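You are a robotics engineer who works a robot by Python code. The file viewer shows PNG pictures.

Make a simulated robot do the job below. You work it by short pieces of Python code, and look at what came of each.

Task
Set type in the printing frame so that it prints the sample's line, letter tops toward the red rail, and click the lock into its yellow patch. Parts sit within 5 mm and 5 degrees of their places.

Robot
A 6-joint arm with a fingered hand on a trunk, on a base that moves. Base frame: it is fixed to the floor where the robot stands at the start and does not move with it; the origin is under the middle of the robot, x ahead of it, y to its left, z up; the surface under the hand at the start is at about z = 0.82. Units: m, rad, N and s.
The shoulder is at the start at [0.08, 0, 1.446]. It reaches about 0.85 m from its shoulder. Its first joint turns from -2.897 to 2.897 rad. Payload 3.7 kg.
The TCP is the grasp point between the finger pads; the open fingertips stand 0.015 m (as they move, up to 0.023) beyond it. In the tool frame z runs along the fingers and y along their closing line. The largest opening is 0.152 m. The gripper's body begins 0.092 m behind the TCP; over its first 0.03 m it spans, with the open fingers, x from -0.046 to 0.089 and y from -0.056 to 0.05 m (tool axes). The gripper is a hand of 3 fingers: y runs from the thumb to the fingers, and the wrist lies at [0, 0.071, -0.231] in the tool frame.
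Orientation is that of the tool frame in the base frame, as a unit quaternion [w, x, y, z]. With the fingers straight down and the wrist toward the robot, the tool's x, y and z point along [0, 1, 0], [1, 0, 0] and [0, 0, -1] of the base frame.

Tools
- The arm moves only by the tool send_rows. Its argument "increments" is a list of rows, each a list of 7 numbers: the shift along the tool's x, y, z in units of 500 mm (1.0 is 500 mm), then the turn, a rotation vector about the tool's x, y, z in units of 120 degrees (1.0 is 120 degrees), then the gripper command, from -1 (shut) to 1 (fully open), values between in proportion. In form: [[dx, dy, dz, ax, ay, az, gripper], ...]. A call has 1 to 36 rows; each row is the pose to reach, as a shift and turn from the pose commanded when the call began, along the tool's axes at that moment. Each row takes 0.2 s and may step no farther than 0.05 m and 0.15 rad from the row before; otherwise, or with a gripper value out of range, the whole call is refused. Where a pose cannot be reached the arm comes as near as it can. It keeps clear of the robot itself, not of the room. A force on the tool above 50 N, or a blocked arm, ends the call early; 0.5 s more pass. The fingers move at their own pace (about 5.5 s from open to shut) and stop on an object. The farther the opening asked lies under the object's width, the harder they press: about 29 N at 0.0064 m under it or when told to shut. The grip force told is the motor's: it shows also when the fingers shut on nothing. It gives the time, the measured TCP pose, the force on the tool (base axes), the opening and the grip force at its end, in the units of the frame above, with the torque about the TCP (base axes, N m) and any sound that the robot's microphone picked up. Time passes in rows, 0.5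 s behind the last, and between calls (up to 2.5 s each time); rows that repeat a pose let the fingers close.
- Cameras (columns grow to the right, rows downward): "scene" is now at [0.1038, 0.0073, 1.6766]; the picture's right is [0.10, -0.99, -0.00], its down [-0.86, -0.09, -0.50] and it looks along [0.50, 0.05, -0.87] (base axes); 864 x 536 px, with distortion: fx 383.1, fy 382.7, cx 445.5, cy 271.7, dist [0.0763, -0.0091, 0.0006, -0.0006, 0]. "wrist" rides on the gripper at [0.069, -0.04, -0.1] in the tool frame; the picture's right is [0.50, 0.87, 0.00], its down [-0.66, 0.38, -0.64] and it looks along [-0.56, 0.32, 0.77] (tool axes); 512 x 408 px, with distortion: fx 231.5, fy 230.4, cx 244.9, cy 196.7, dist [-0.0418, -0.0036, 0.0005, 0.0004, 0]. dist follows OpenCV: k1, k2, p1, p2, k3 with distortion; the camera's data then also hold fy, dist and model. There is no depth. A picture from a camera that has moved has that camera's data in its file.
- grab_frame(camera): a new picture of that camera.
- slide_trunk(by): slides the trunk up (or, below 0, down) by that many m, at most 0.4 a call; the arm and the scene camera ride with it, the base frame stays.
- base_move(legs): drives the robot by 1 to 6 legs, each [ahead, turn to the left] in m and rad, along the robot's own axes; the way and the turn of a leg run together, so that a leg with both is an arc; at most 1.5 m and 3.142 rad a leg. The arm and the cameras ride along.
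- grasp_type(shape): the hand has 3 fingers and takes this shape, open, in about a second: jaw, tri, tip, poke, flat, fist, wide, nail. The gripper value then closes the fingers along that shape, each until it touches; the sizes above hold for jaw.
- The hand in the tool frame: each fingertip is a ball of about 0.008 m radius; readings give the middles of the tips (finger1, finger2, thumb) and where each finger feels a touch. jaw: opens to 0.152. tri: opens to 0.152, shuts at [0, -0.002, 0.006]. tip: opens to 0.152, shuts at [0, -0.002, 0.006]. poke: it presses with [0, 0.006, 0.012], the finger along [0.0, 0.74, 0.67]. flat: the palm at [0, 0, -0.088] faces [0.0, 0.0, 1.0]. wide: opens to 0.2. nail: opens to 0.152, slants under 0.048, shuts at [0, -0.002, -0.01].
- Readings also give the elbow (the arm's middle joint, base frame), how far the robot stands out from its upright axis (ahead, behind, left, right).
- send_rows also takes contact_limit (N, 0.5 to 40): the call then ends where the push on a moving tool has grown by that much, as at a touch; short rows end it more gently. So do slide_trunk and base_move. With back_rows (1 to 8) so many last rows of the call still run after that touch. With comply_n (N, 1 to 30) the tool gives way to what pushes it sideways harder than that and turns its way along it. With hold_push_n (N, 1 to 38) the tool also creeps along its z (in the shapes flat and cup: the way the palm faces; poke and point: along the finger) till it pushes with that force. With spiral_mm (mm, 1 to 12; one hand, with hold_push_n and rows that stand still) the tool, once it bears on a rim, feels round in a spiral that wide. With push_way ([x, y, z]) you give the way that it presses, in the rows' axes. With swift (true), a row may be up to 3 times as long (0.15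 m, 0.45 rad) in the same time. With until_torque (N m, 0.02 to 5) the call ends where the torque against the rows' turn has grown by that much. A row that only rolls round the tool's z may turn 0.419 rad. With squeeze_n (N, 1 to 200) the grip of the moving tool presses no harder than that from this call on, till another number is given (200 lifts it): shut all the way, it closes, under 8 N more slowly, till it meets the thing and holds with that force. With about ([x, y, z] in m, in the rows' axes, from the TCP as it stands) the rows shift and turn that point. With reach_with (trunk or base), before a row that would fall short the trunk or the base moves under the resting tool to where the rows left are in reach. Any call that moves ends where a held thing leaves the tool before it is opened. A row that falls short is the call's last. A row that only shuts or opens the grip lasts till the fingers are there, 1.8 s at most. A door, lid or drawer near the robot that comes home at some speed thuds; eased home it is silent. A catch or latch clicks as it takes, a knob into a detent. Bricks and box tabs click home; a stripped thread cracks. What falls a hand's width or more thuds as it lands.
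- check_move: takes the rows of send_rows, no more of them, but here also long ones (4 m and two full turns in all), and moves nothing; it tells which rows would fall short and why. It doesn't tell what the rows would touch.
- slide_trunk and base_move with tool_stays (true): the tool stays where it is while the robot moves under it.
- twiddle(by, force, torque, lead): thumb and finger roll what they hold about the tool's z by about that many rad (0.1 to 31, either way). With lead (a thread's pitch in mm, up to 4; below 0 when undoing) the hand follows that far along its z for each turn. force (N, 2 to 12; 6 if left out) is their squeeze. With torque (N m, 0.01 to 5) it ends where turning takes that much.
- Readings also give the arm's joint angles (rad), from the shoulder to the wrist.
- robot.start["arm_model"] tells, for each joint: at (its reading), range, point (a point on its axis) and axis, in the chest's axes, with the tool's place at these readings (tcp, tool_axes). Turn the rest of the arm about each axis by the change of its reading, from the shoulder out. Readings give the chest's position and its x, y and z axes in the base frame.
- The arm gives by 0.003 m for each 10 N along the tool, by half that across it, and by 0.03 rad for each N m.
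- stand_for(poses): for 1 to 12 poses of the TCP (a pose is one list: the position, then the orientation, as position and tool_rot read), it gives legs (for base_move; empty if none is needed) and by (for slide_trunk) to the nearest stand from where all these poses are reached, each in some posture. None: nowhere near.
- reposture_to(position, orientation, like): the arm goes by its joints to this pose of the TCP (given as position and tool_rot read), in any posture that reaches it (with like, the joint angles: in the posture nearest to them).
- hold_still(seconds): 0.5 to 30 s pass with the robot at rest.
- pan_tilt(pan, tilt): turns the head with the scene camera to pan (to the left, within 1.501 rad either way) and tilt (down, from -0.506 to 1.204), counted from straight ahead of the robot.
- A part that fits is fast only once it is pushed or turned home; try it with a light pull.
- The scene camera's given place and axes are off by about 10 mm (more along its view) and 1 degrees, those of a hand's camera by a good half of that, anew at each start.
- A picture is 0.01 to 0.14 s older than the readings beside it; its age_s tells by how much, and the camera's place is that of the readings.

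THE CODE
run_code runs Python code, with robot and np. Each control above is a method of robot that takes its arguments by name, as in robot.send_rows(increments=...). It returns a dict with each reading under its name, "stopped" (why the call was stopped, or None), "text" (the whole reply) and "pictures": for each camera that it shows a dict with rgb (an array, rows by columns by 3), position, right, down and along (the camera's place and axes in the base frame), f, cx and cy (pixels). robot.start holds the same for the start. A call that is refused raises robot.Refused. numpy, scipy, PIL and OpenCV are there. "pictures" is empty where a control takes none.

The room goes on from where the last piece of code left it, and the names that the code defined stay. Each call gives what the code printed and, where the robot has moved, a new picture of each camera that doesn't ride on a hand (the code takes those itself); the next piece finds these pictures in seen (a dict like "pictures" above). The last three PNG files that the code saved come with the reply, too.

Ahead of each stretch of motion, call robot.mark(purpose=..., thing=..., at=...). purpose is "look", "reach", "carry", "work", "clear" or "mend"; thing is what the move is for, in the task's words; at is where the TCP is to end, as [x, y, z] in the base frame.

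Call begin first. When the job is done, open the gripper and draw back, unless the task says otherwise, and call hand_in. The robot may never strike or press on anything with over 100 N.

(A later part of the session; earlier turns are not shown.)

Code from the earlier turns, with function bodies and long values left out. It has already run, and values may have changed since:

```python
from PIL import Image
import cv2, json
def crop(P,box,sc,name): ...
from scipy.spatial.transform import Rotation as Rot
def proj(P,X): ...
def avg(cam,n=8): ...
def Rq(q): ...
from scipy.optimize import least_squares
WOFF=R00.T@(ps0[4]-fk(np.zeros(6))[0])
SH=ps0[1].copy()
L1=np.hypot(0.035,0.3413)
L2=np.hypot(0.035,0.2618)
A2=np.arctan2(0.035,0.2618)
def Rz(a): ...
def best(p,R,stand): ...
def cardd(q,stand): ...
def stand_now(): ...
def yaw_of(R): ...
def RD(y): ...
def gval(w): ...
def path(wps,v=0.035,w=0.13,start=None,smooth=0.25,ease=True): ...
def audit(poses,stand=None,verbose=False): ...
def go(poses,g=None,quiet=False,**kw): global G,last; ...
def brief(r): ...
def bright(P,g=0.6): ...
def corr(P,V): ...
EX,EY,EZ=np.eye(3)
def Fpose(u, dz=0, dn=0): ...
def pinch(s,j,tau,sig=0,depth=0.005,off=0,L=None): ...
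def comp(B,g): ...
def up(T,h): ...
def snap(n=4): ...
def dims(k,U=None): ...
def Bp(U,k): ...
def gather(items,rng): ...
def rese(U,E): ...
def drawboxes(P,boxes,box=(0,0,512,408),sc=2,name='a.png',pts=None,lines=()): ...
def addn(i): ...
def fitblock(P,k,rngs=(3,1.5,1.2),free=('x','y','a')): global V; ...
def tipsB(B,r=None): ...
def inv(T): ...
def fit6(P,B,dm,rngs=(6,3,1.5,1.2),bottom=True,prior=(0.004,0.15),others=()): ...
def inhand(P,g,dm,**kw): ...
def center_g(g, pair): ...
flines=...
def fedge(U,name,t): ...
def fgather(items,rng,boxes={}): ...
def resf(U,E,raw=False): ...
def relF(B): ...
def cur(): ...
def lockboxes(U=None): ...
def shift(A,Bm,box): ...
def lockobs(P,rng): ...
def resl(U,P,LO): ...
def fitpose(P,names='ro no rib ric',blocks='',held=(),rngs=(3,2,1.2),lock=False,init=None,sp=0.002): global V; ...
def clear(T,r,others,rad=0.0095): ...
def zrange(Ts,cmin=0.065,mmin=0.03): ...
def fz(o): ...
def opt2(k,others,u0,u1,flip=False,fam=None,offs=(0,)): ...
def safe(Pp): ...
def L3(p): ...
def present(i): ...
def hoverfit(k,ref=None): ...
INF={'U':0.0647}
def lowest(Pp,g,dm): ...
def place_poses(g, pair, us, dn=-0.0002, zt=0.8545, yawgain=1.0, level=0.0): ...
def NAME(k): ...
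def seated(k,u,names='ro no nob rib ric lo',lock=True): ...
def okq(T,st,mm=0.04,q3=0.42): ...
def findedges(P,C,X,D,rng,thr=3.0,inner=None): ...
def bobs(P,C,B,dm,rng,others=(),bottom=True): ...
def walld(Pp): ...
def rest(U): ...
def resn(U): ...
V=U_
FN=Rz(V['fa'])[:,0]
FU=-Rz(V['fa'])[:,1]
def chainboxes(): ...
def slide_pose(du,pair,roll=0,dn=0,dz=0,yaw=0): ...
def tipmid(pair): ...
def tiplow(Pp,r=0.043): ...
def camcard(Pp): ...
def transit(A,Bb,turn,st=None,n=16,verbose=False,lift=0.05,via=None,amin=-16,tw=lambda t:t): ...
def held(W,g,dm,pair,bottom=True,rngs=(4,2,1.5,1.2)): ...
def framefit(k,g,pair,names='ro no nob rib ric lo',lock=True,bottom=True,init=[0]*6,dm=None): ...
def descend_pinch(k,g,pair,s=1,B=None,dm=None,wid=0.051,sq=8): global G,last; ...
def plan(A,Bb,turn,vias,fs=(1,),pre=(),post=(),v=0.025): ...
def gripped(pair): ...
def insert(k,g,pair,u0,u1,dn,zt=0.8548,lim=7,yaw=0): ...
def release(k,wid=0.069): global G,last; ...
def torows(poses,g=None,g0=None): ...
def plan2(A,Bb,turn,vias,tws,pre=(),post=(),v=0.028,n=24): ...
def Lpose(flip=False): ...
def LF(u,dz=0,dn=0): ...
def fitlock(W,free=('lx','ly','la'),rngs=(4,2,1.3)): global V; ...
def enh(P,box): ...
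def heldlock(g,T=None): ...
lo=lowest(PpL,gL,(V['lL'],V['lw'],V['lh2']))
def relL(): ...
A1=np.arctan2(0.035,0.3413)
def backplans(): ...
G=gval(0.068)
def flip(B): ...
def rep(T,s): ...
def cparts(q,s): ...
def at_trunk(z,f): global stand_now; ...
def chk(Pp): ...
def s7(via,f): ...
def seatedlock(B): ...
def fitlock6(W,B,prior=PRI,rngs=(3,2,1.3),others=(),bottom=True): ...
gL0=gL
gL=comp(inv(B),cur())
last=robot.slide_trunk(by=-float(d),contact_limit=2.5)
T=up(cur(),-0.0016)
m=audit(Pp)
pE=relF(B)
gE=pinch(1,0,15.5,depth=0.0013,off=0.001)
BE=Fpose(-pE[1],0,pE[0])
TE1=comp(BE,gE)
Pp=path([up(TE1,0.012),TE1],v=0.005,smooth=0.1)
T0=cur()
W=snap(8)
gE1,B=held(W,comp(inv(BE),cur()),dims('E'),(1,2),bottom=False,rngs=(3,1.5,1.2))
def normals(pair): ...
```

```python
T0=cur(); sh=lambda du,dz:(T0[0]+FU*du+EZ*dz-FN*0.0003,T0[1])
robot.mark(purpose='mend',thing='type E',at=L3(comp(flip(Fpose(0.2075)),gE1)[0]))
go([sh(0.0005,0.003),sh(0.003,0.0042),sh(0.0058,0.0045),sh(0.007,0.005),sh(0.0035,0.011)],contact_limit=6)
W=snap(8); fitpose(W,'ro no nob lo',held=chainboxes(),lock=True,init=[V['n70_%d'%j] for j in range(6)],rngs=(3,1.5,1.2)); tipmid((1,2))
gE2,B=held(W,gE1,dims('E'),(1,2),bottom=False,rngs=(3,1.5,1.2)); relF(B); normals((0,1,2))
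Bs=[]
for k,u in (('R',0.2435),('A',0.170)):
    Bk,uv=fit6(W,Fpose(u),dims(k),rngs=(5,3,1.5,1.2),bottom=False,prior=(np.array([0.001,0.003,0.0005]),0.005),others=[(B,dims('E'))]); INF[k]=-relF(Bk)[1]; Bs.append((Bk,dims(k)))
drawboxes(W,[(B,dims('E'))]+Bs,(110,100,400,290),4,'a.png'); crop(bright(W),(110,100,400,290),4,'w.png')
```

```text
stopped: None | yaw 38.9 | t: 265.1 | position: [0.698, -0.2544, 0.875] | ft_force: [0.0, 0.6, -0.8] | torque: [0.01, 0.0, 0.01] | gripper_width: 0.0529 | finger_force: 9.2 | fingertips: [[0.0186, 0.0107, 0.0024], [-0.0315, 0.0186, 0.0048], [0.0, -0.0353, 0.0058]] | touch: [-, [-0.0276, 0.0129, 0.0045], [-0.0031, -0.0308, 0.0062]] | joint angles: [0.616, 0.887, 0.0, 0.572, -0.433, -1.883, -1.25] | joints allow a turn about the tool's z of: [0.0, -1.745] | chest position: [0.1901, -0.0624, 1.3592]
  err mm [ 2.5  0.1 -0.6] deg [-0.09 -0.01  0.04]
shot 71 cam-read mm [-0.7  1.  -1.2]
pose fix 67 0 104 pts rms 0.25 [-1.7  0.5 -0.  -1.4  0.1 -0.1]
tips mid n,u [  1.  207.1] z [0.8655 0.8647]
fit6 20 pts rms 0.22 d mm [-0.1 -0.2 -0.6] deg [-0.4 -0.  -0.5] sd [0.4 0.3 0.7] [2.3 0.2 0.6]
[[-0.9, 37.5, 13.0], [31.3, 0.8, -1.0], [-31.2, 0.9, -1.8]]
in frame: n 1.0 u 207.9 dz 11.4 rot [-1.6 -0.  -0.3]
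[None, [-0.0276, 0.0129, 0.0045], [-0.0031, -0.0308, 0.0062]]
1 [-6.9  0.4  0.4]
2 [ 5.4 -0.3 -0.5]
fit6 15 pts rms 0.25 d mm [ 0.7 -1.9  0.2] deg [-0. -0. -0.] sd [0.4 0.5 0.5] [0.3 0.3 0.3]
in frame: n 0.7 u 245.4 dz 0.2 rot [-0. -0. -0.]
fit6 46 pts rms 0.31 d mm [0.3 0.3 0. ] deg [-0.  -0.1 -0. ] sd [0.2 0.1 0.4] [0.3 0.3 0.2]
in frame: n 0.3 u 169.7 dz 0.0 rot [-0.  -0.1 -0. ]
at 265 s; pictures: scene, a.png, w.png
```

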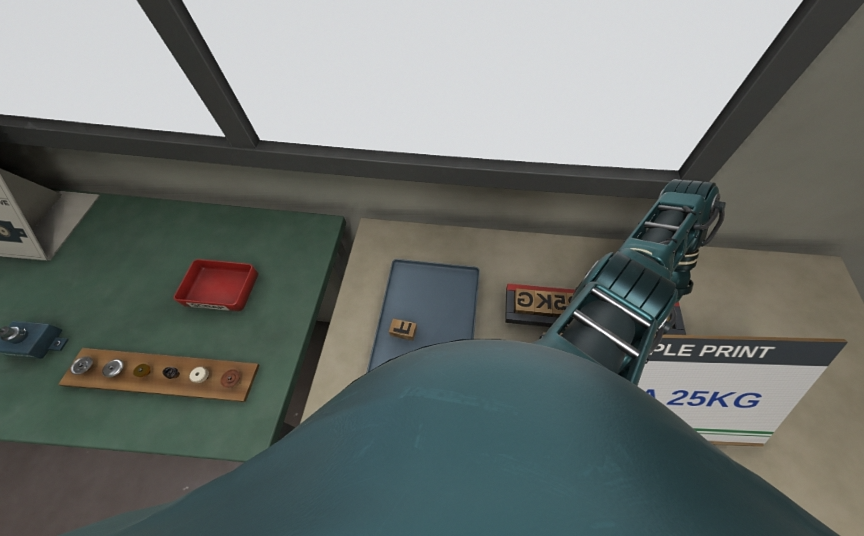

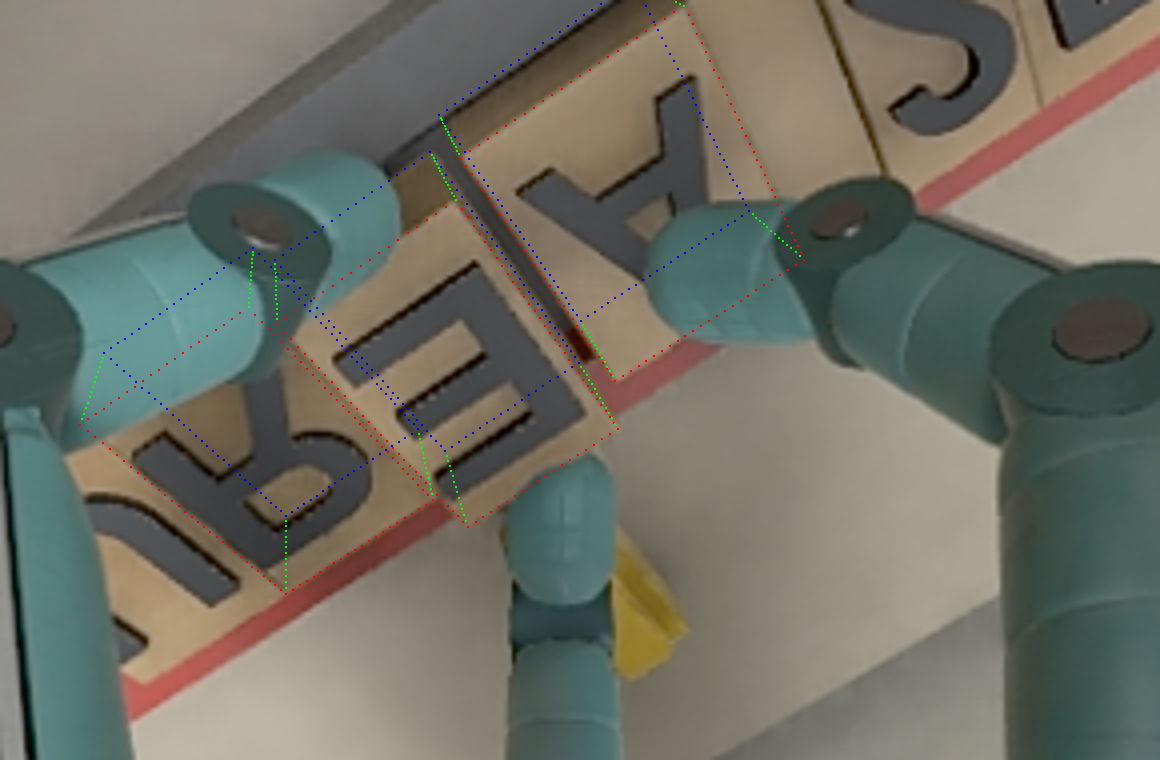

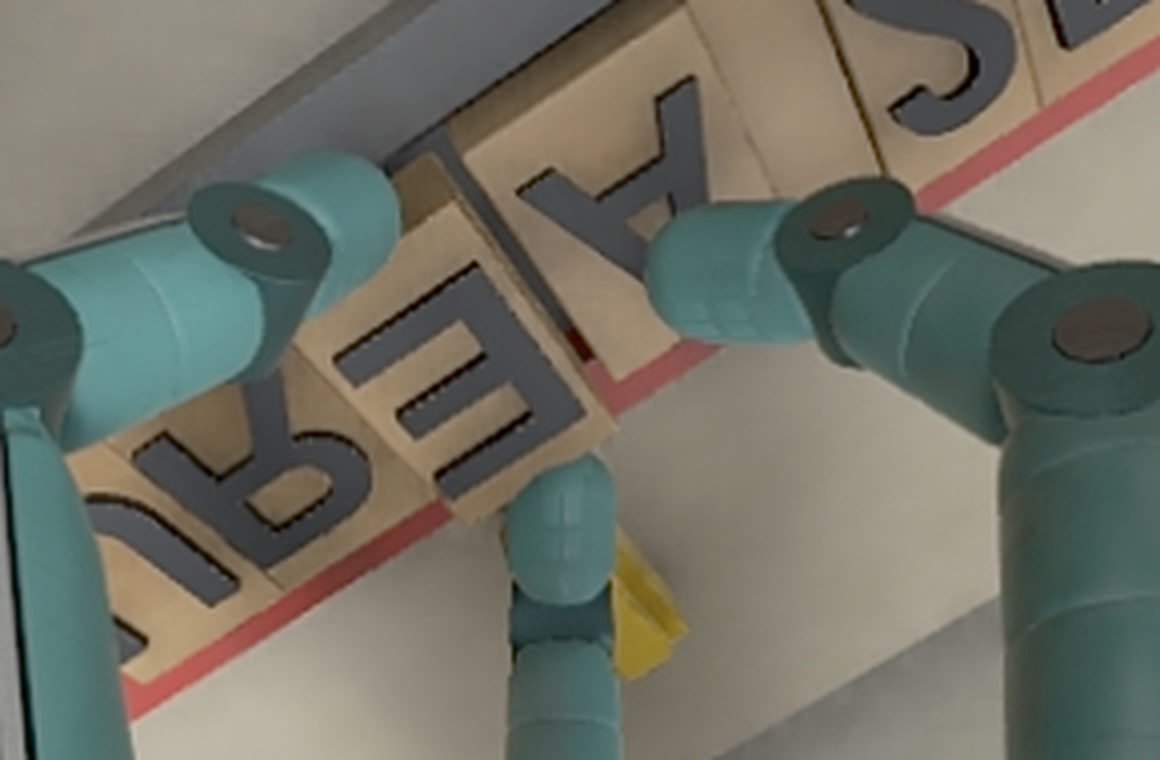

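```python
INF['U']=INF['R']+0.0342
for k in 'S25K': INF[k]-=0.002
INF['G']-=0.0015; INF.pop('E')
TE2=comp(flip(Fpose(0.2085,0,0.0)),gE2)
last=robot.slide_trunk(by=0.117); brief(last); print(last['trunk travel left (down, up)'])
assert gripped((1,2))
Pp=plan(cur(),up(TE2,0.037),-180,[(0.74,-0.2,0.96),(0.72,-0.22,0.96)],v=0.02); chk(Pp); lo=lowest(Pp,gE2,dims('E')); print(np.round(lo,3)); safe(Pp); assert lo.min()>0.866
go(Pp)
W=snap(8); fitpose(W,'ro no Ro lo',held=[(comp(cur(),inv(gE2)),dims('E'))]+chainboxes(),lock=True,init=[0]*6,rngs=(5,3,1.5,1.2)); tipmid((1,2))
gE3,B=held(W,gE2,dims('E'),(1,2),bottom=False,rngs=(3,1.5,1.2)); relF(flip(B)); normals((0,1,2))
drawboxes(W,[(B,dims('E'))]+chainboxes()+lockboxes(),(0,0,512,408),2.5,'a.png',lines=flines())
```

```text
stopped: None | yaw 39.0 | t: 267.1 | position: [0.6972, -0.2546, 0.9908] | ft_force: [-0.5, -0.7, 0.4] | torque: [0.02, -0.02, 0.0] | gripper_width: 0.0529 | finger_force: 8.8 | fingertips: [[0.0186, 0.0107, 0.0024], [-0.0315, 0.0186, 0.0048], [0.0, -0.0353, 0.0058]] | touch: [-, [-0.0279, 0.0132, 0.0056], [-0.0027, -0.0307, 0.0058]] | joint angles: [0.618, 0.89, 0.0, 0.559, -0.431, -1.876, -1.246] | chest position: [0.1906, -0.0635, 1.4752]
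[-0.837, 0.003]
[None, [-0.0279, 0.0132, 0.0056], [-0.0027, -0.0307, 0.0058]]
(0.74, -0.2, 0.96) 1 turn -180 lean [29, 32, 33, 33, 31, 27, 22, 18, 15, 12, 10, 8, 6, 4, 2, 0] OK rows 29 margin -0.00 card 0.086 jump 0.27  hand 0.026 False
(0.72, -0.22, 0.96) 1 turn -180 lean [29, 32, 33, 33, 31, 28, 23, 19, 16, 13, 10, 8, 6, 4, 2, 0] OK rows 29 margin -0.00 card 0.086 jump 0.27  hand 0.024 False
Traceback (most recent call last):
  File "code119", line 7, in <module>
    Pp=plan(cur(),up(TE2,0.037),-180,[(0.74,-0.2,0.96),(0.72,-0.22,0.96)],v=0.02); chk(Pp); lo=lowest(Pp,gE2,dims('E')); print(np.round(lo,3)); safe(Pp); assert lo.min()>0.866
  File "code65", line 15, in plan
    return min(res)[2]
           ~~~^^^^^
ValueError: min() iterable argument is empty
at 267 s; pictures: scene
```

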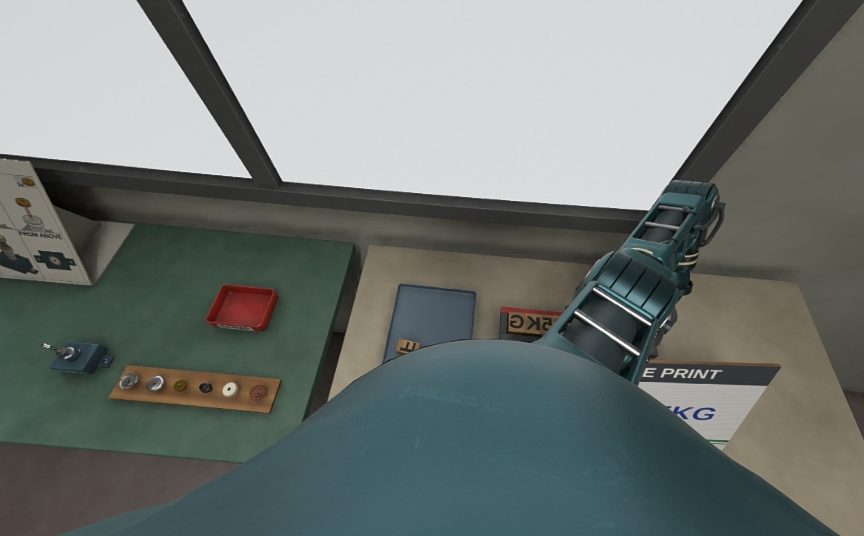

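```python
def optpath(A,Bb,turn,n=24,zmin=None,wl=1.0):
    # smooth path: shift and lean as half-sine series, kept off joint limits, the card and the stretched elbow
    s_=stand_now(); d=(yaw_of(Bb[1])-yaw_of(A[1])-turn+180)%360-180+turn
    rest=Rot.from_matrix(Rz(np.radians(-d))@Bb[1]@A[1].T).as_rotvec(); ts=np.arange(1,n+1)/n
    def mk(x):
        X=x.reshape(3,6); o=[]
        for t in ts:
            e=np.sin(np.pi*t*np.arange(1,4))@X; w=t+e[5]*0.3
            o.append((A[0]+(Bb[0]-A[0])*t+e[:3]*0.3,Rot.from_rotvec([e[3],e[4],0]).as_matrix()@Rz(np.radians(d*w))@Rot.from_rotvec(rest*w).as_matrix()@A[1]))
        return o
    Rb=Rz(s_[2]); dmax=np.sqrt(L1*L1+L2*L2+2*L1*L2*np.cos(0.5-A1-A2))
    cend=min(0.075,cardd(best(*Bb,s_)[0],s_),cardd(best(*A,s_)[0],s_))
    def f(x):
        r=[]
        for t,T in zip(ts,mk(x)):
            wv=Rb.T@(T[0]+T[1]@WOFF-[s_[0],s_[1],s_[3]])-SH; dd=np.linalg.norm(wv); r.append(max(0,dd-dmax)*600)
            T2=(T[0]-Rb@wv/dd*max(0,dd-dmax),T[1]); q,m=best(*T2,s_); r+=[max(0,0.07-m)*40,max(0,cend+(0.08-cend)*min(1,6*t,6*(1-t))-cardd(q,s_))*200]
            r.append(max(0,(zmin or 0)-T[0][2])*200)
        return np.r_[r,(x.reshape(3,6)*np.array([1,3,6])[:,None]*[1,1,1,wl,wl,1]).ravel()]
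    s=least_squares(f,np.zeros(18),max_nfev=40); print(np.round(s.x.reshape(3,6),2)); return mk(s.x)
wp=optpath(cur(),up(TE2,0.037),-180,zmin=TE2[0][2]+0.036)
Pp=path(wp,v=0.02,w=0.12); chk(Pp); lo=lowest(Pp,gE2,dims('E')); print(np.round(lo,3)); safe(Pp); audit(Pp[::3],verbose=True)
```

```text
[[ 0.01 -0.01 -0.04 -0.01 -0.03 -0.01]
 [-0.    0.   -0.   -0.   -0.01 -0.  ]
 [-0.    0.    0.   -0.   -0.    0.  ]]
rows 28 margin 0.07 card 0.086 jump 0.12
   hand 0.042 wall 0.164 q3min 0.50
[0.956 0.951 0.947 0.942 0.937 0.933 0.928 0.924 0.92  0.916 0.912 0.909 0.905 0.902 0.899 0.896 0.894 0.891 0.888 0.886 0.884 0.881 0.879 0.877 0.875 0.872 0.87  0.869]
0 [ 0.6972 -0.2553  0.9883] 35 [ 0.63  0.88  0.58 -0.41 -1.9  -1.2 ] 0.11 0.188
1 [ 0.6975 -0.2594  0.9746] 15 [ 0.68  0.89  0.51 -0.25 -1.92 -0.88] 0.09 0.166
2 [ 0.6988 -0.264   0.9613] 355 [ 0.73  0.87  0.5  -0.07 -1.94 -0.57] 0.07 0.145
3 [ 0.701  -0.2688  0.9489] 335 [ 0.77  0.81  0.56  0.12 -1.94 -0.25] 0.07 0.126
4 [ 0.703  -0.2732  0.9379] 315 [ 0.8   0.73  0.68  0.31 -1.91  0.08] 0.1 0.112
5 [ 0.704  -0.2769  0.9287] 295 [ 0.82  0.64  0.83  0.46 -1.84  0.42] 0.16 0.103
6 [ 0.7037 -0.2797  0.921 ] 275 [ 0.82  0.54  0.97  0.57 -1.72  0.76] 0.29 0.098
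7 [ 0.7029 -0.2821  0.9139] 255 [ 0.8   0.47  1.08  0.61 -1.54  1.08] 0.47 0.097
8 [ 0.7024 -0.2846  0.9069] 235 [ 0.76  0.41  1.14  0.57 -1.34  1.42] 0.67 0.09
9 [ 0.7022 -0.2868  0.901 ] 219 [ 0.72  0.4   1.14  0.48 -1.17  1.71] 0.84 0.086
rows 10 margin 0.07 card 0.086 jump 0.34
at 267 s; pictures: scene
```

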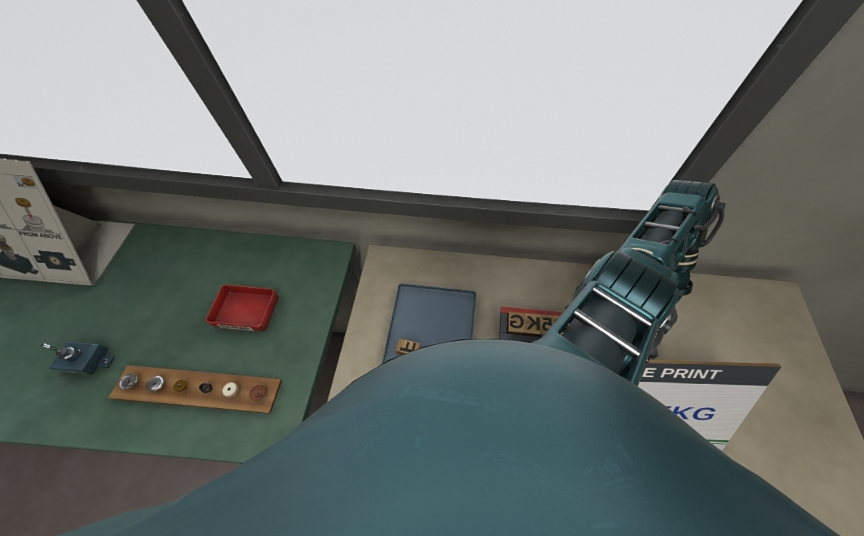

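```python
Sref=avg('scene',8)
go(Pp)
W=snap(8); fitpose(W,'ro no Ro lo',held=[(comp(cur(),inv(gE2)),dims('E'))]+chainboxes(),lock=True,init=[0]*6,rngs=(5,3,1.5,1.2)); tipmid((1,2))
gE3,B=held(W,gE2,dims('E'),(1,2),bottom=False,rngs=(3,1.5,1.2)); relF(flip(B)); normals((0,1,2))
drawboxes(W,[(B,dims('E'))]+chainboxes()+lockboxes(),(0,0,512,408),2.5,'a.png',lines=flines()); crop(bright(W),(60,60,460,320),3,'w.png')
```

```text
stopped: None | yaw 218.6 | t: 273.2 | position: [0.7023, -0.2856, 0.9023] | ft_force: [0.4, -0.5, -0.1] | torque: [0.0, -0.01, -0.01] | gripper_width: 0.0526 | finger_force: 8.9 | fingertips: [[0.0186, 0.0107, 0.0024], [-0.0308, 0.0181, 0.0062], [0.0, -0.0353, 0.0058]] | touch: [-, [-0.0279, 0.0134, 0.0052], [-0.0023, -0.0302, 0.0056]] | joint angles: [0.723, 0.401, 0.0, 1.14, 0.48, -1.162, 1.716] | joints allow a turn about the tool's z of: [0.873, -1.222] | chest position: [0.1905, -0.0635, 1.4752]
  err mm [0.1 1.2 1.3] deg [ 0.12  0.03 -0.41]
shot 72 cam-read mm [-1.5  0.6  0. ]
pose fix 44 0 111 pts rms 0.35 [-0.2 -0.8 -0.9  1.4  2.5 -0.7]
tips mid n,u [  0.4 209.2] z [0.8904 0.8907]
fit6 36 pts rms 0.33 d mm [ 0.2 -0.4  0.8] deg [ 3.8  0.  -0.1] sd [0.4 0.1 0.7] [1.7 0.2 0.4]
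[[-0.8, 38.6, 9.6], [30.6, 1.7, -3.1], [-31.0, 1.1, -2.7]]
in frame: n 0.2 u 207.6 dz 38.3 rot [-3.5  0.1 -0.5]
[None, [-0.0279, 0.0134, 0.0052], [-0.0023, -0.0302, 0.0056]]
1 [5.5 0.1 1. ]
2 [-5.6 -0.5  0.4]
at 273 s; pictures: scene, a.png, w.png
```

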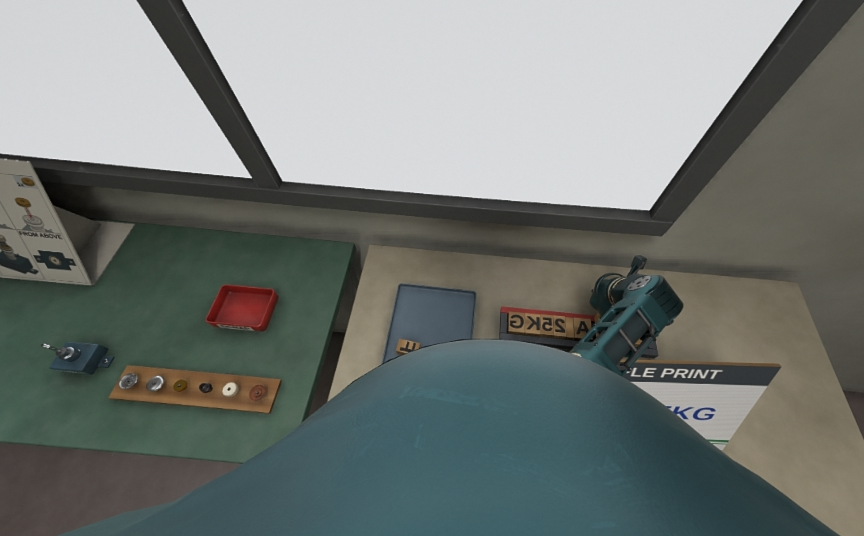

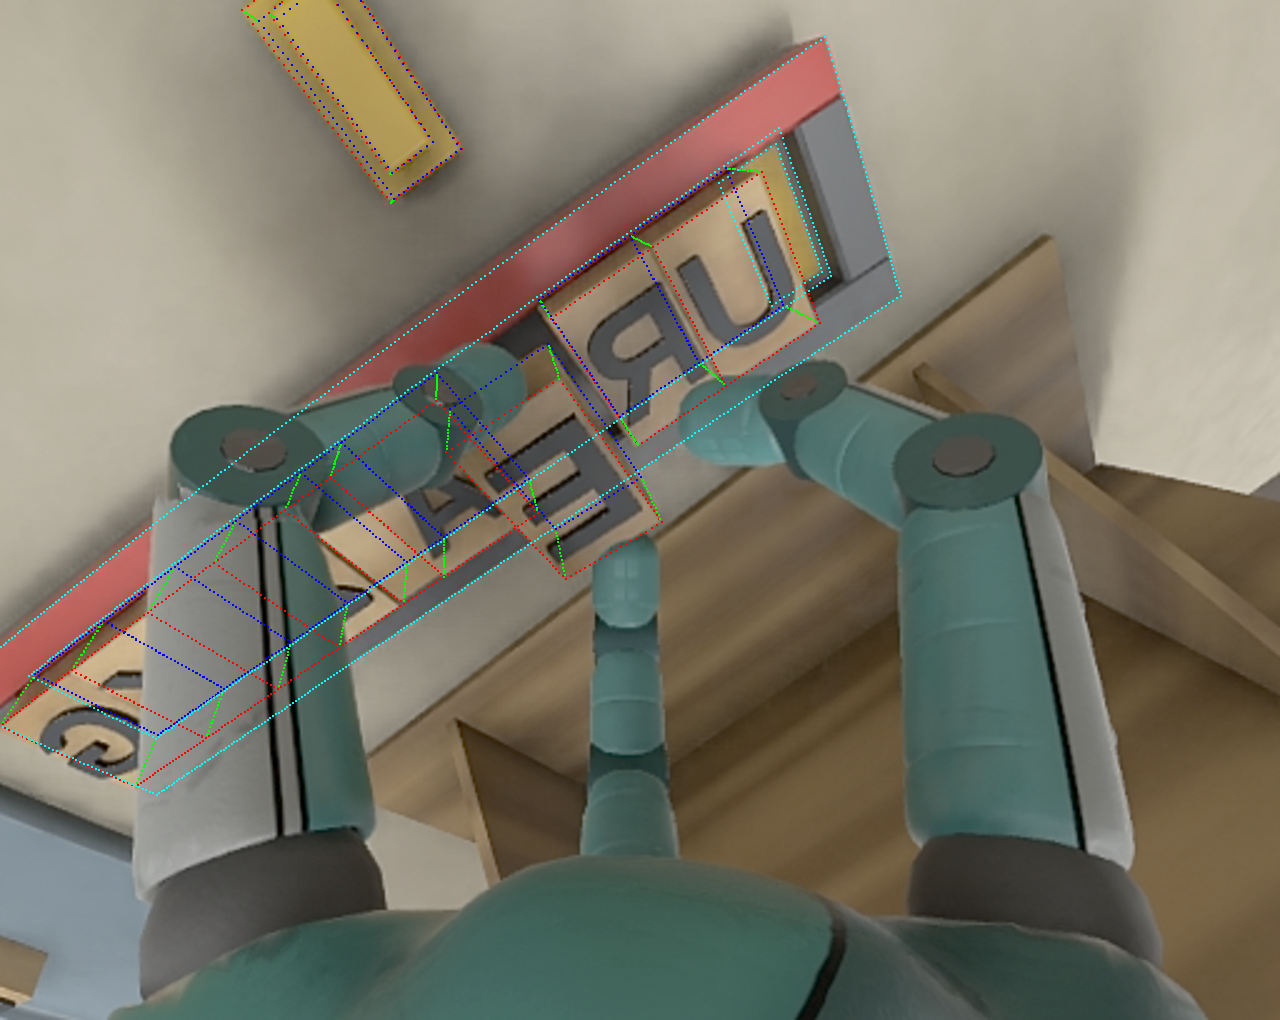

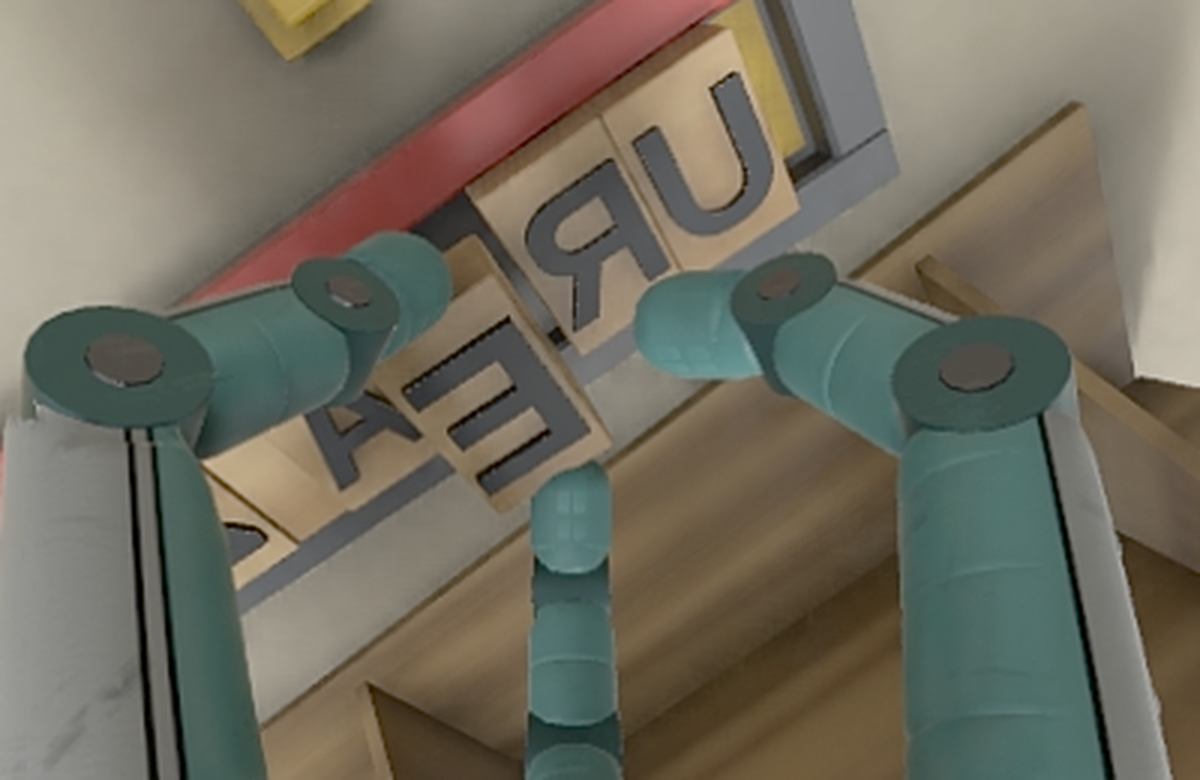

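```python
n_,u_,z_=tipmid((1,2))
T=slide_pose(0.2085-u_,(1,2),dn=-0.0002-n_,dz=0.8556-z_,yaw=0.4)
Pp=path([up(T,0.026),T],v=0.005,smooth=0.1); chk(Pp); safe(Pp); go(Pp,contact_limit=3)
W=snap(8); fitpose(W,'ro no Ro lo',held=[(comp(cur(),inv(gE2)),dims('E'))]+chainboxes(),lock=True,init=[V['n72_%d'%j] for j in range(6)],rngs=(4,2.5,1.5,1.2)); tipmid((1,2))
gE3,B=held(W,gE2,dims('E'),(1,2),bottom=False,rngs=(3,1.5,1.2)); relF(flip(B)); normals((0,1,2))
drawboxes(W,[(B,dims('E'))]+chainboxes()+lockboxes(),(60,60,460,320),3,'a.png',lines=flines()); crop(bright(W),(60,60,460,320),3,'w.png')
```

```text
tips mid n,u [  0.4 209.2] z [0.8904 0.8907]
rows 9 margin 0.85 card 0.065 jump 0.03
   hand 0.062 wall 0.284 q3min 0.96
stopped: None | yaw 219.2 | t: 275.5 | position: [0.7022, -0.2866, 0.8667] | ft_force: [0.3, -0.2, 0.1] | torque: [0.0, -0.01, -0.01] | gripper_width: 0.0526 | finger_force: 9.5 | fingertips: [[0.0186, 0.0107, 0.0024], [-0.0308, 0.0181, 0.0062], [0.0, -0.0353, 0.0058]] | touch: [-, [-0.0278, 0.0123, 0.0056], [-0.003, -0.0301, 0.0061]] | joint angles: [0.724, 0.436, 0.0, 0.941, 0.525, -1.023, 1.616] | joints allow a turn about the tool's z of: [0.873, -0.698] | chest position: [0.1905, -0.0635, 1.4752]
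  err mm [ 0.7 -0.9  0.2] deg [-0.09 -0.32  0.18]
shot 73 cam-read mm [-2.1  0.8 -0.7]
pose fix 46 0 102 pts rms 0.35 [-0.3  0.  -1.3  1.4  4.3 -0.8]
tips mid n,u [  0.1 209.4] z [0.8543 0.8547]
fit6 39 pts rms 0.25 d mm [ 0.2 -0.2  0.9] deg [ 1.9  0.  -0.2] sd [0.3 0.1 0.6] [1.6 0.2 0.4]
[[-0.9, 38.1, 10.8], [30.6, 1.8, -3.2], [-31.0, 0.9, -2.8]]
in frame: n -0.1 u 208.0 dz 2.4 rot [-1.7  0.  -0.1]
[None, [-0.0278, 0.0123, 0.0056], [-0.003, -0.0301, 0.0061]]
1 [6.5 0.5 0.5]
2 [-6.  -0.1 -0.3]
at 276 s; pictures: scene, a.png, w.png
```

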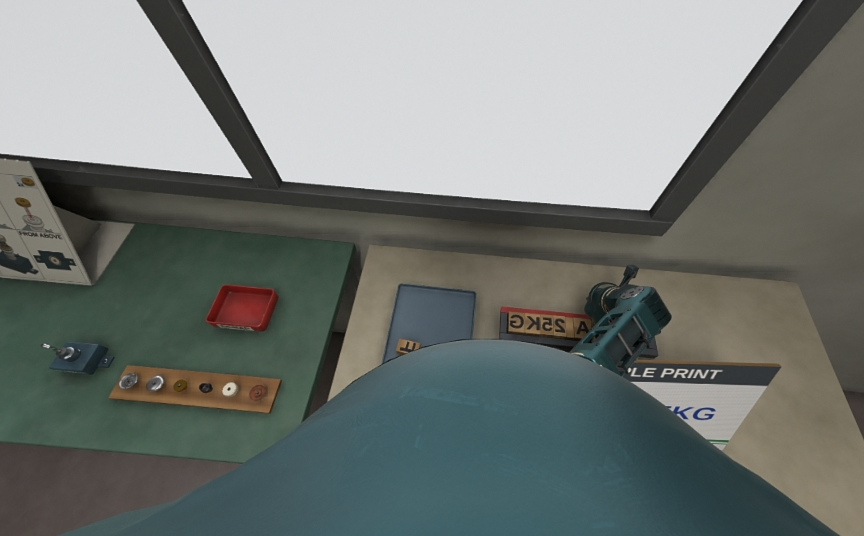

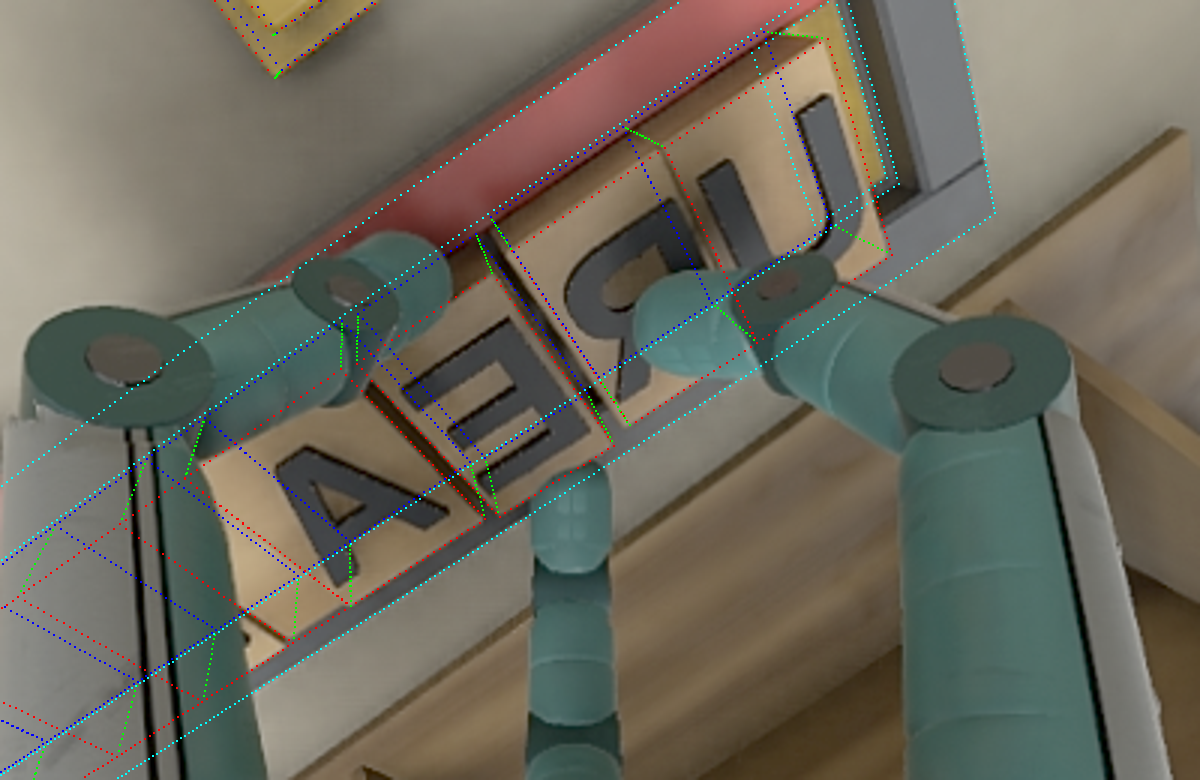

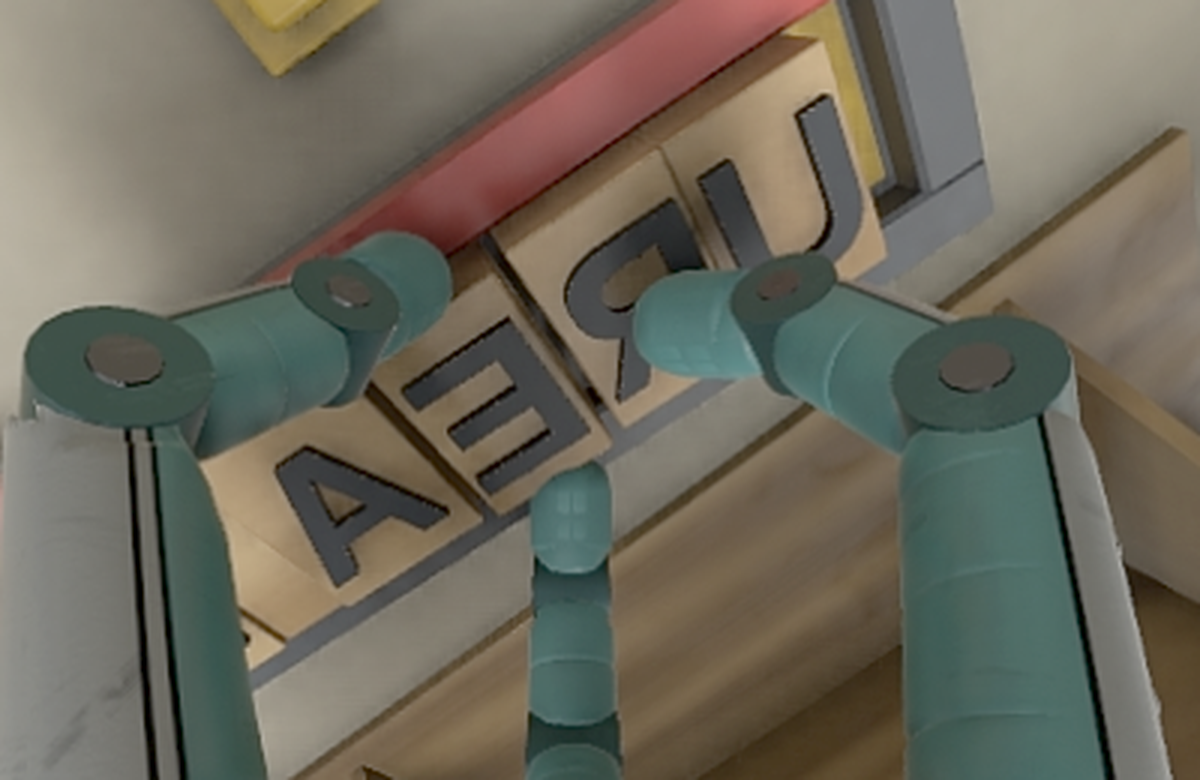

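```python
robot.mark(purpose='mend',thing='type E',at=L3(cur()[0]+[0,0,0.025]))
go([up(cur(),0.0006)]*2,gval(0.066))
W=snap(8); fitpose(W,'ro no Ro lo',held=[(Fpose(0.207),dims('E'))]+chainboxes(),lock=True,init=[V['n73_%d'%j] for j in range(6)],rngs=(3,1.5,1.2)); tipmid((1,2))
B,uv=fit6(W,Fpose(0.207),dims('E'),rngs=(4,2.5,1.5,1.2),bottom=False,prior=(np.array([0.001,0.003,0.001]),0.02)); INF['E']=-relF(B)[1]
drawboxes(W,[(B,dims('E'))],(60,60,460,320),3,'a.png')
TP=comp(Lpose(),gL0); TP=(TP[0]+FU*0.0006-EZ*0.0006,TP[1]); print(rep(TP,(*stand_now()[:3],1.359)))
Ta=up(cur(),0.025); wp=optpath(Ta,up(TP,0.116+0.02),241,n=30,zmin=Ta[0][2])
Pp=path([Ta]+wp,v=0.02,w=0.135); chk(Pp); print(np.round(tiplow(Pp),3)); safe(Pp); audit(Pp[::4],verbose=True)
```

```text
stopped: None | yaw 219.2 | t: 276.9 | position: [0.7011, -0.2864, 0.8676] | ft_force: [-0.2, 1.1, -0.5] | torque: [0.0, 0.04, 0.03] | gripper_width: 0.0666 | finger_force: 0.1 | fingertips: [[0.0356, 0.02, 0.0063], [-0.0356, 0.0217, 0.0056], [-0.0005, -0.0418, 0.006]] | joint angles: [0.726, 0.436, 0.0, 0.946, 0.524, -1.028, 1.618] | joints allow a turn about the tool's z of: [0.873, -0.873] | chest position: [0.1905, -0.0634, 1.4752]
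  err mm [-0.8  0.2  1.6] deg [-0.03 -0.14  0.03]
shot 74 cam-read mm [ 1.1  1.1 -0.4]
pose fix 43 0 101 pts rms 0.33 [ 1.  -0.2 -1.1  0.8  3.4 -0.1]
tips mid n,u [  0.1 206.5] z [0.8554 0.8546]
fit6 35 pts rms 0.19 d mm [-0.3 -0.1  0.2] deg [0.  0.4 0. ] sd [0.4 0.3 0.7] [1.  0.7 0.5]
in frame: n -0.3 u 207.1 dz 0.2 rot [0.  0.4 0. ]
yaw 100 q [0.46, 0.87, 0.48, -0.84, -1.1, -1.7] m 0.44 card 0.097 hand 0.149 wall 0.130
[[-0.29 -0.24  0.09 -0.17 -0.04 -0.25]
 [-0.01 -0.11  0.03 -0.03  0.09  0.1 ]
 [-0.01  0.    0.01  0.   -0.01  0.  ]]
rows 34 margin 0.07 card 0.072 jump 0.15
   hand -0.005 wall 0.127 q3min 0.50
[0.855 0.872 0.879 0.887 0.894 0.901 0.907 0.913 0.919 0.924 0.928 0.932 0.935 0.938 0.94  0.942 0.944 0.947 0.949 0.951 0.953 0.956 0.958 0.96  0.961 0.962 0.962 0.963
 0.964 0.965 0.966 0.967 0.968 0.969]
0 [ 0.7021 -0.2866  0.8773] 219 [ 0.72  0.42  1.01  0.51 -1.08  1.65] 0.93 0.072
1 [ 0.6777 -0.331   0.9186] 244 [ 0.87  0.48  1.09  0.53 -1.5   1.22] 0.5 0.083
2 [ 0.658  -0.3696  0.9449] 275 [ 0.95  0.65  0.9   0.4  -1.82  0.71] 0.19 0.086
3 [ 0.6582 -0.3718  0.9595] 306 [ 0.92  0.83  0.61  0.15 -1.92  0.21] 0.09 0.105
4 [ 0.6744 -0.3409  0.967 ] 336 [ 0.81  0.89  0.5  -0.1  -1.94 -0.22] 0.07 0.131
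5 [ 0.6975 -0.3112  0.9738] 6 [ 0.68  0.89  0.52 -0.36 -1.89 -0.62] 0.11 0.165
6 [ 0.7257 -0.2944  0.9796] 36 [ 0.56  0.9   0.5  -0.6  -1.74 -0.98] 0.27 0.201
7 [ 0.7579 -0.2874  0.984 ] 66 [ 0.48  0.88  0.54 -0.78 -1.51 -1.34] 0.49 0.204
8 [ 0.7927 -0.2856  0.9874] 96 [ 0.46  0.82  0.65 -0.8  -1.23 -1.76] 0.62 0.193
rows 9 margin 0.07 card 0.072 jump 0.51
at 277 s; pictures: scene, a.png
```

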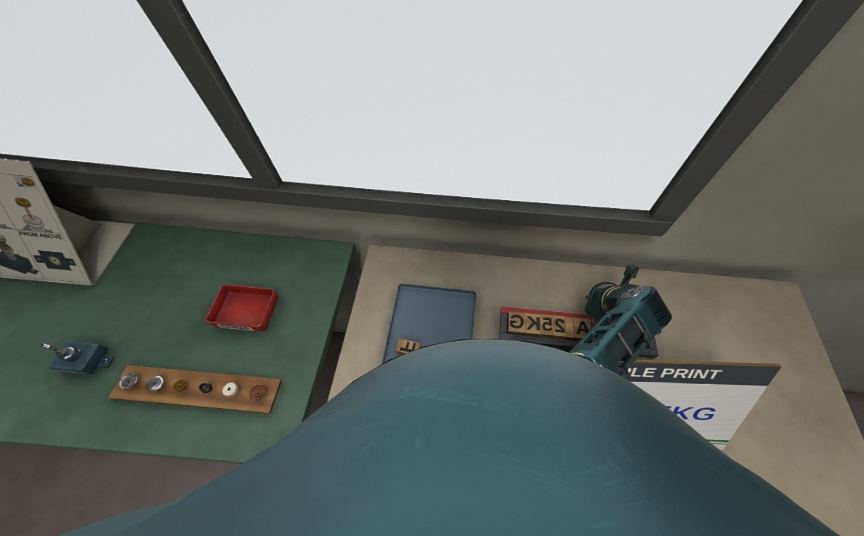

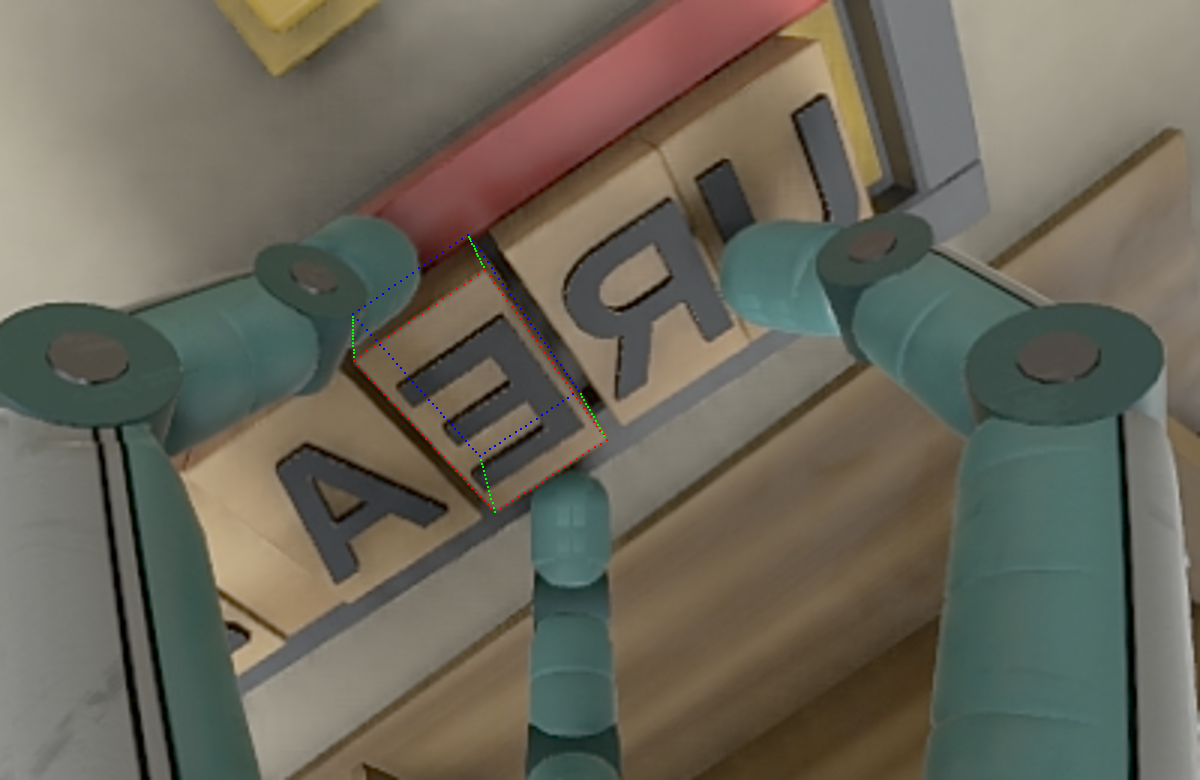

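```python
Ta=up(cur(),0.032); Tm=(np.array([0.705,-0.262,0.985]),Rot.from_rotvec(0.25*Rot.from_matrix(RD(39)@TE1[1].T).as_rotvec()).as_matrix()@TE1[1]); print(rep(Tm,stand_now()))
w1=optpath(Ta,Tm,180,n=24,zmin=Ta[0][2]); w2=optpath(Tm,up(TP,0.116+0.02),61,n=9)
Pp=path([Ta]+w1+w2,v=0.02,w=0.138); chk(Pp); print(np.round(tiplow(Pp),3)); safe(Pp); audit(Pp[::3],verbose=True)
```

```text
yaw 39 q [0.6, 0.9, 0.52, -0.47, -1.83, -1.19] m 0.18 card 0.195 hand 0.065 wall 0.155
[[-0.05  0.01 -0.05  0.07 -0.03 -0.04]
 [ 0.01 -0.    0.    0.01  0.02 -0.  ]
 [-0.    0.    0.   -0.   -0.   -0.  ]]
[[-0.01  0.01  0.01 -0.   -0.01  0.  ]
 [-0.    0.    0.   -0.   -0.    0.  ]
 [-0.    0.    0.   -0.   -0.    0.  ]]
rows 34 margin 0.07 card 0.072 jump 0.14
   hand 0.030 wall 0.123 q3min 0.50
[0.855 0.874 0.878 0.881 0.883 0.885 0.887 0.889 0.891 0.893 0.896 0.898 0.902 0.905 0.91  0.914 0.919 0.924 0.929 0.934 0.939 0.945 0.951 0.956 0.962 0.966 0.967 0.968
 0.969 0.969 0.969 0.969 0.969 0.969]
0 [ 0.7021 -0.2866  0.8773] 219 [ 0.72  0.42  1.01  0.51 -1.08  1.65] 0.93 0.072
1 [ 0.6983 -0.2842  0.903 ] 235 [ 0.78  0.42  1.11  0.59 -1.34  1.42] 0.66 0.088
2 [ 0.6937 -0.2809  0.9099] 258 [ 0.84  0.49  1.01  0.64 -1.6   1.03] 0.41 0.088
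3 [ 0.6906 -0.2776  0.9174] 281 [ 0.86  0.6   0.83  0.58 -1.79  0.64] 0.22 0.086
4 [ 0.6884 -0.2738  0.9266] 304 [ 0.85  0.72  0.64  0.42 -1.89  0.23] 0.12 0.092
5 [ 0.6874 -0.2694  0.9381] 327 [ 0.81  0.81  0.52  0.2  -1.92 -0.15] 0.08 0.107
6 [ 0.6892 -0.2655  0.9519] 350 [ 0.75  0.85  0.5  -0.03 -1.94 -0.49] 0.07 0.13
7 [ 0.695  -0.263   0.9672] 14 [ 0.68  0.88  0.5  -0.25 -1.91 -0.83] 0.1 0.16
8 [ 0.704  -0.2621  0.9833] 37 [ 0.61  0.9   0.52 -0.45 -1.84 -1.15] 0.17 0.192
9 [ 0.7308 -0.2681  0.9881] 59 [ 0.52  0.92  0.5  -0.63 -1.65 -1.38] 0.36 0.214
10 [ 0.766  -0.2773  0.9884] 82 [ 0.47  0.88  0.55 -0.76 -1.41 -1.6 ] 0.52 0.209
11 [ 0.7966 -0.2855  0.9877] 100 [ 0.46  0.82  0.66 -0.79 -1.19 -1.81] 0.63 0.192
rows 12 margin 0.07 card 0.072 jump 0.40
at 277 s; pictures: scene
```

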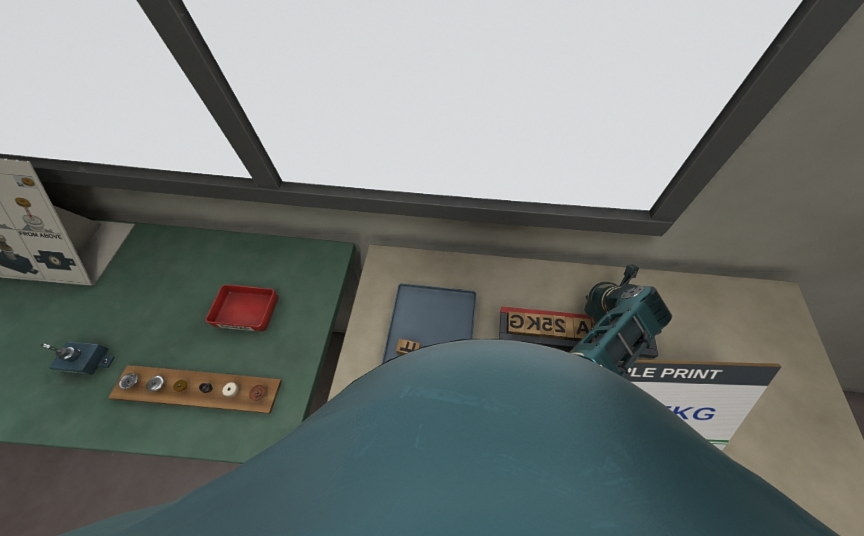

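```python
Pq=[(T[0]+np.array([0.008,0,0.011])*np.sin(np.pi*np.clip((i-1)/25,0,1)),T[1]) for i,T in enumerate(Pp)]; chk(Pq); m=audit(Pq); safe(Pq)
assert m[0]>0.03 and m[1]>0.07 and camcard(Pq)>0.03
robot.mark(purpose='reach',thing='lock',at=L3(TP[0])); go(Pq,[G]*3+[gval(0.060)]*(len(Pq)-3))
W=snap(8); fitpose(W,'ro no Ro lo',held=chainboxes(),lock=True,init=[0]*6,rngs=(4,2.5,1.5,1.2))
def printview(P,name):
    C=corr(P,V); us=np.arange(0.335,-0.02,-0.00025); ns=np.arange(0.05,-0.05,-0.00025); X=Fpose(0)[0]+us[None,:,None]*FU+ns[:,None,None]*FN
    uv=proj(C,X.reshape(-1,3)).reshape(len(ns),len(us),2).astype(np.float32); im=cv2.remap(bright(P)['rgb'],uv[...,0],uv[...,1],cv2.INTER_LANCZOS4)
    for u in range(0,321,10):
        c=int((0.335-u/1000)/0.00025); cv2.line(im,(c,385),(c,399),(0,255,0),1); cv2.putText(im,str(u),(c-10,380),0,0.35,(0,255,0),1)
    Image.fromarray(im).save(name)
printview(W,'m.png')
print('off target mm',np.round((cur()[0]-TP[0])*1000,1)); assert cur()[0][2]-TP[0][2]>0.131 and not last['stopped']
last=robot.slide_trunk(by=-0.116); brief(last)
W=snap(8); fitpose(W,'ro no Ro',held=chainboxes(),lock=True,init=[0]*6,rngs=(4,2.5,1.5,1.2)); print('off target mm',np.round((cur()[0]-TP[0])*1000,1))
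drawboxes(W,lockboxes()+chainboxes(),(0,0,512,408),2,'a.png',lines=flines())
```

```text
rows 34 margin 0.06 card 0.072 jump 0.14
   hand 0.037 wall 0.123 q3min 0.48
rows 34 margin 0.06 card 0.072 jump 0.14
stopped: None | yaw 99.7 | t: 284.2 | position: [0.796, -0.2851, 0.987] | ft_force: [-0.3, -0.2, -0.7] | torque: [0.01, 0.03, -0.06] | gripper_width: 0.0605 | finger_force: 0.1 | fingertips: [[0.0335, 0.019, 0.0057], [-0.0326, 0.0199, 0.0065], [-0.0002, -0.0383, 0.0054]] | joint angles: [0.459, 0.822, 0.0, 0.653, -0.794, -1.19, -1.808] | joints allow a turn about the tool's z of: [0.175, -0.873] | chest position: [0.1905, -0.0634, 1.4752]
  err mm [-0.6  0.4 -0.7] deg [ 0.02  0.17 -0.08]
shot 75 cam-read mm [-0.5  1.1  0.6]
pose fix 55 0 105 pts rms 0.20 [-0.7  0.8  0.9  0.7  0.   0.5]
off target mm [ -1.3   1.2 136.1]
stopped: None | yaw 99.5 | t: 286.1 | position: [0.7951, -0.2854, 0.8734] | ft_force: [0.2, 0.9, 0.7] | torque: [-0.01, 0.0, 0.0] | gripper_width: 0.0605 | finger_force: 0.0 | fingertips: [[0.0335, 0.019, 0.0057], [-0.0326, 0.0199, 0.0065], [-0.0002, -0.0383, 0.0054]] | joint angles: [0.459, 0.819, 0.0, 0.661, -0.794, -1.196, -1.81] | chest position: [0.1879, -0.0637, 1.36]
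shot 76 cam-read mm [1.2 2.4 0.9]
pose fix 26 0 90 pts rms 0.46 [ 1.1 -2.1 -0.2 -1.5 -1.5 -1.4]
off target mm [-0.5 -2.  21.5]
at 286 s; pictures: scene, m.png, a.png
```

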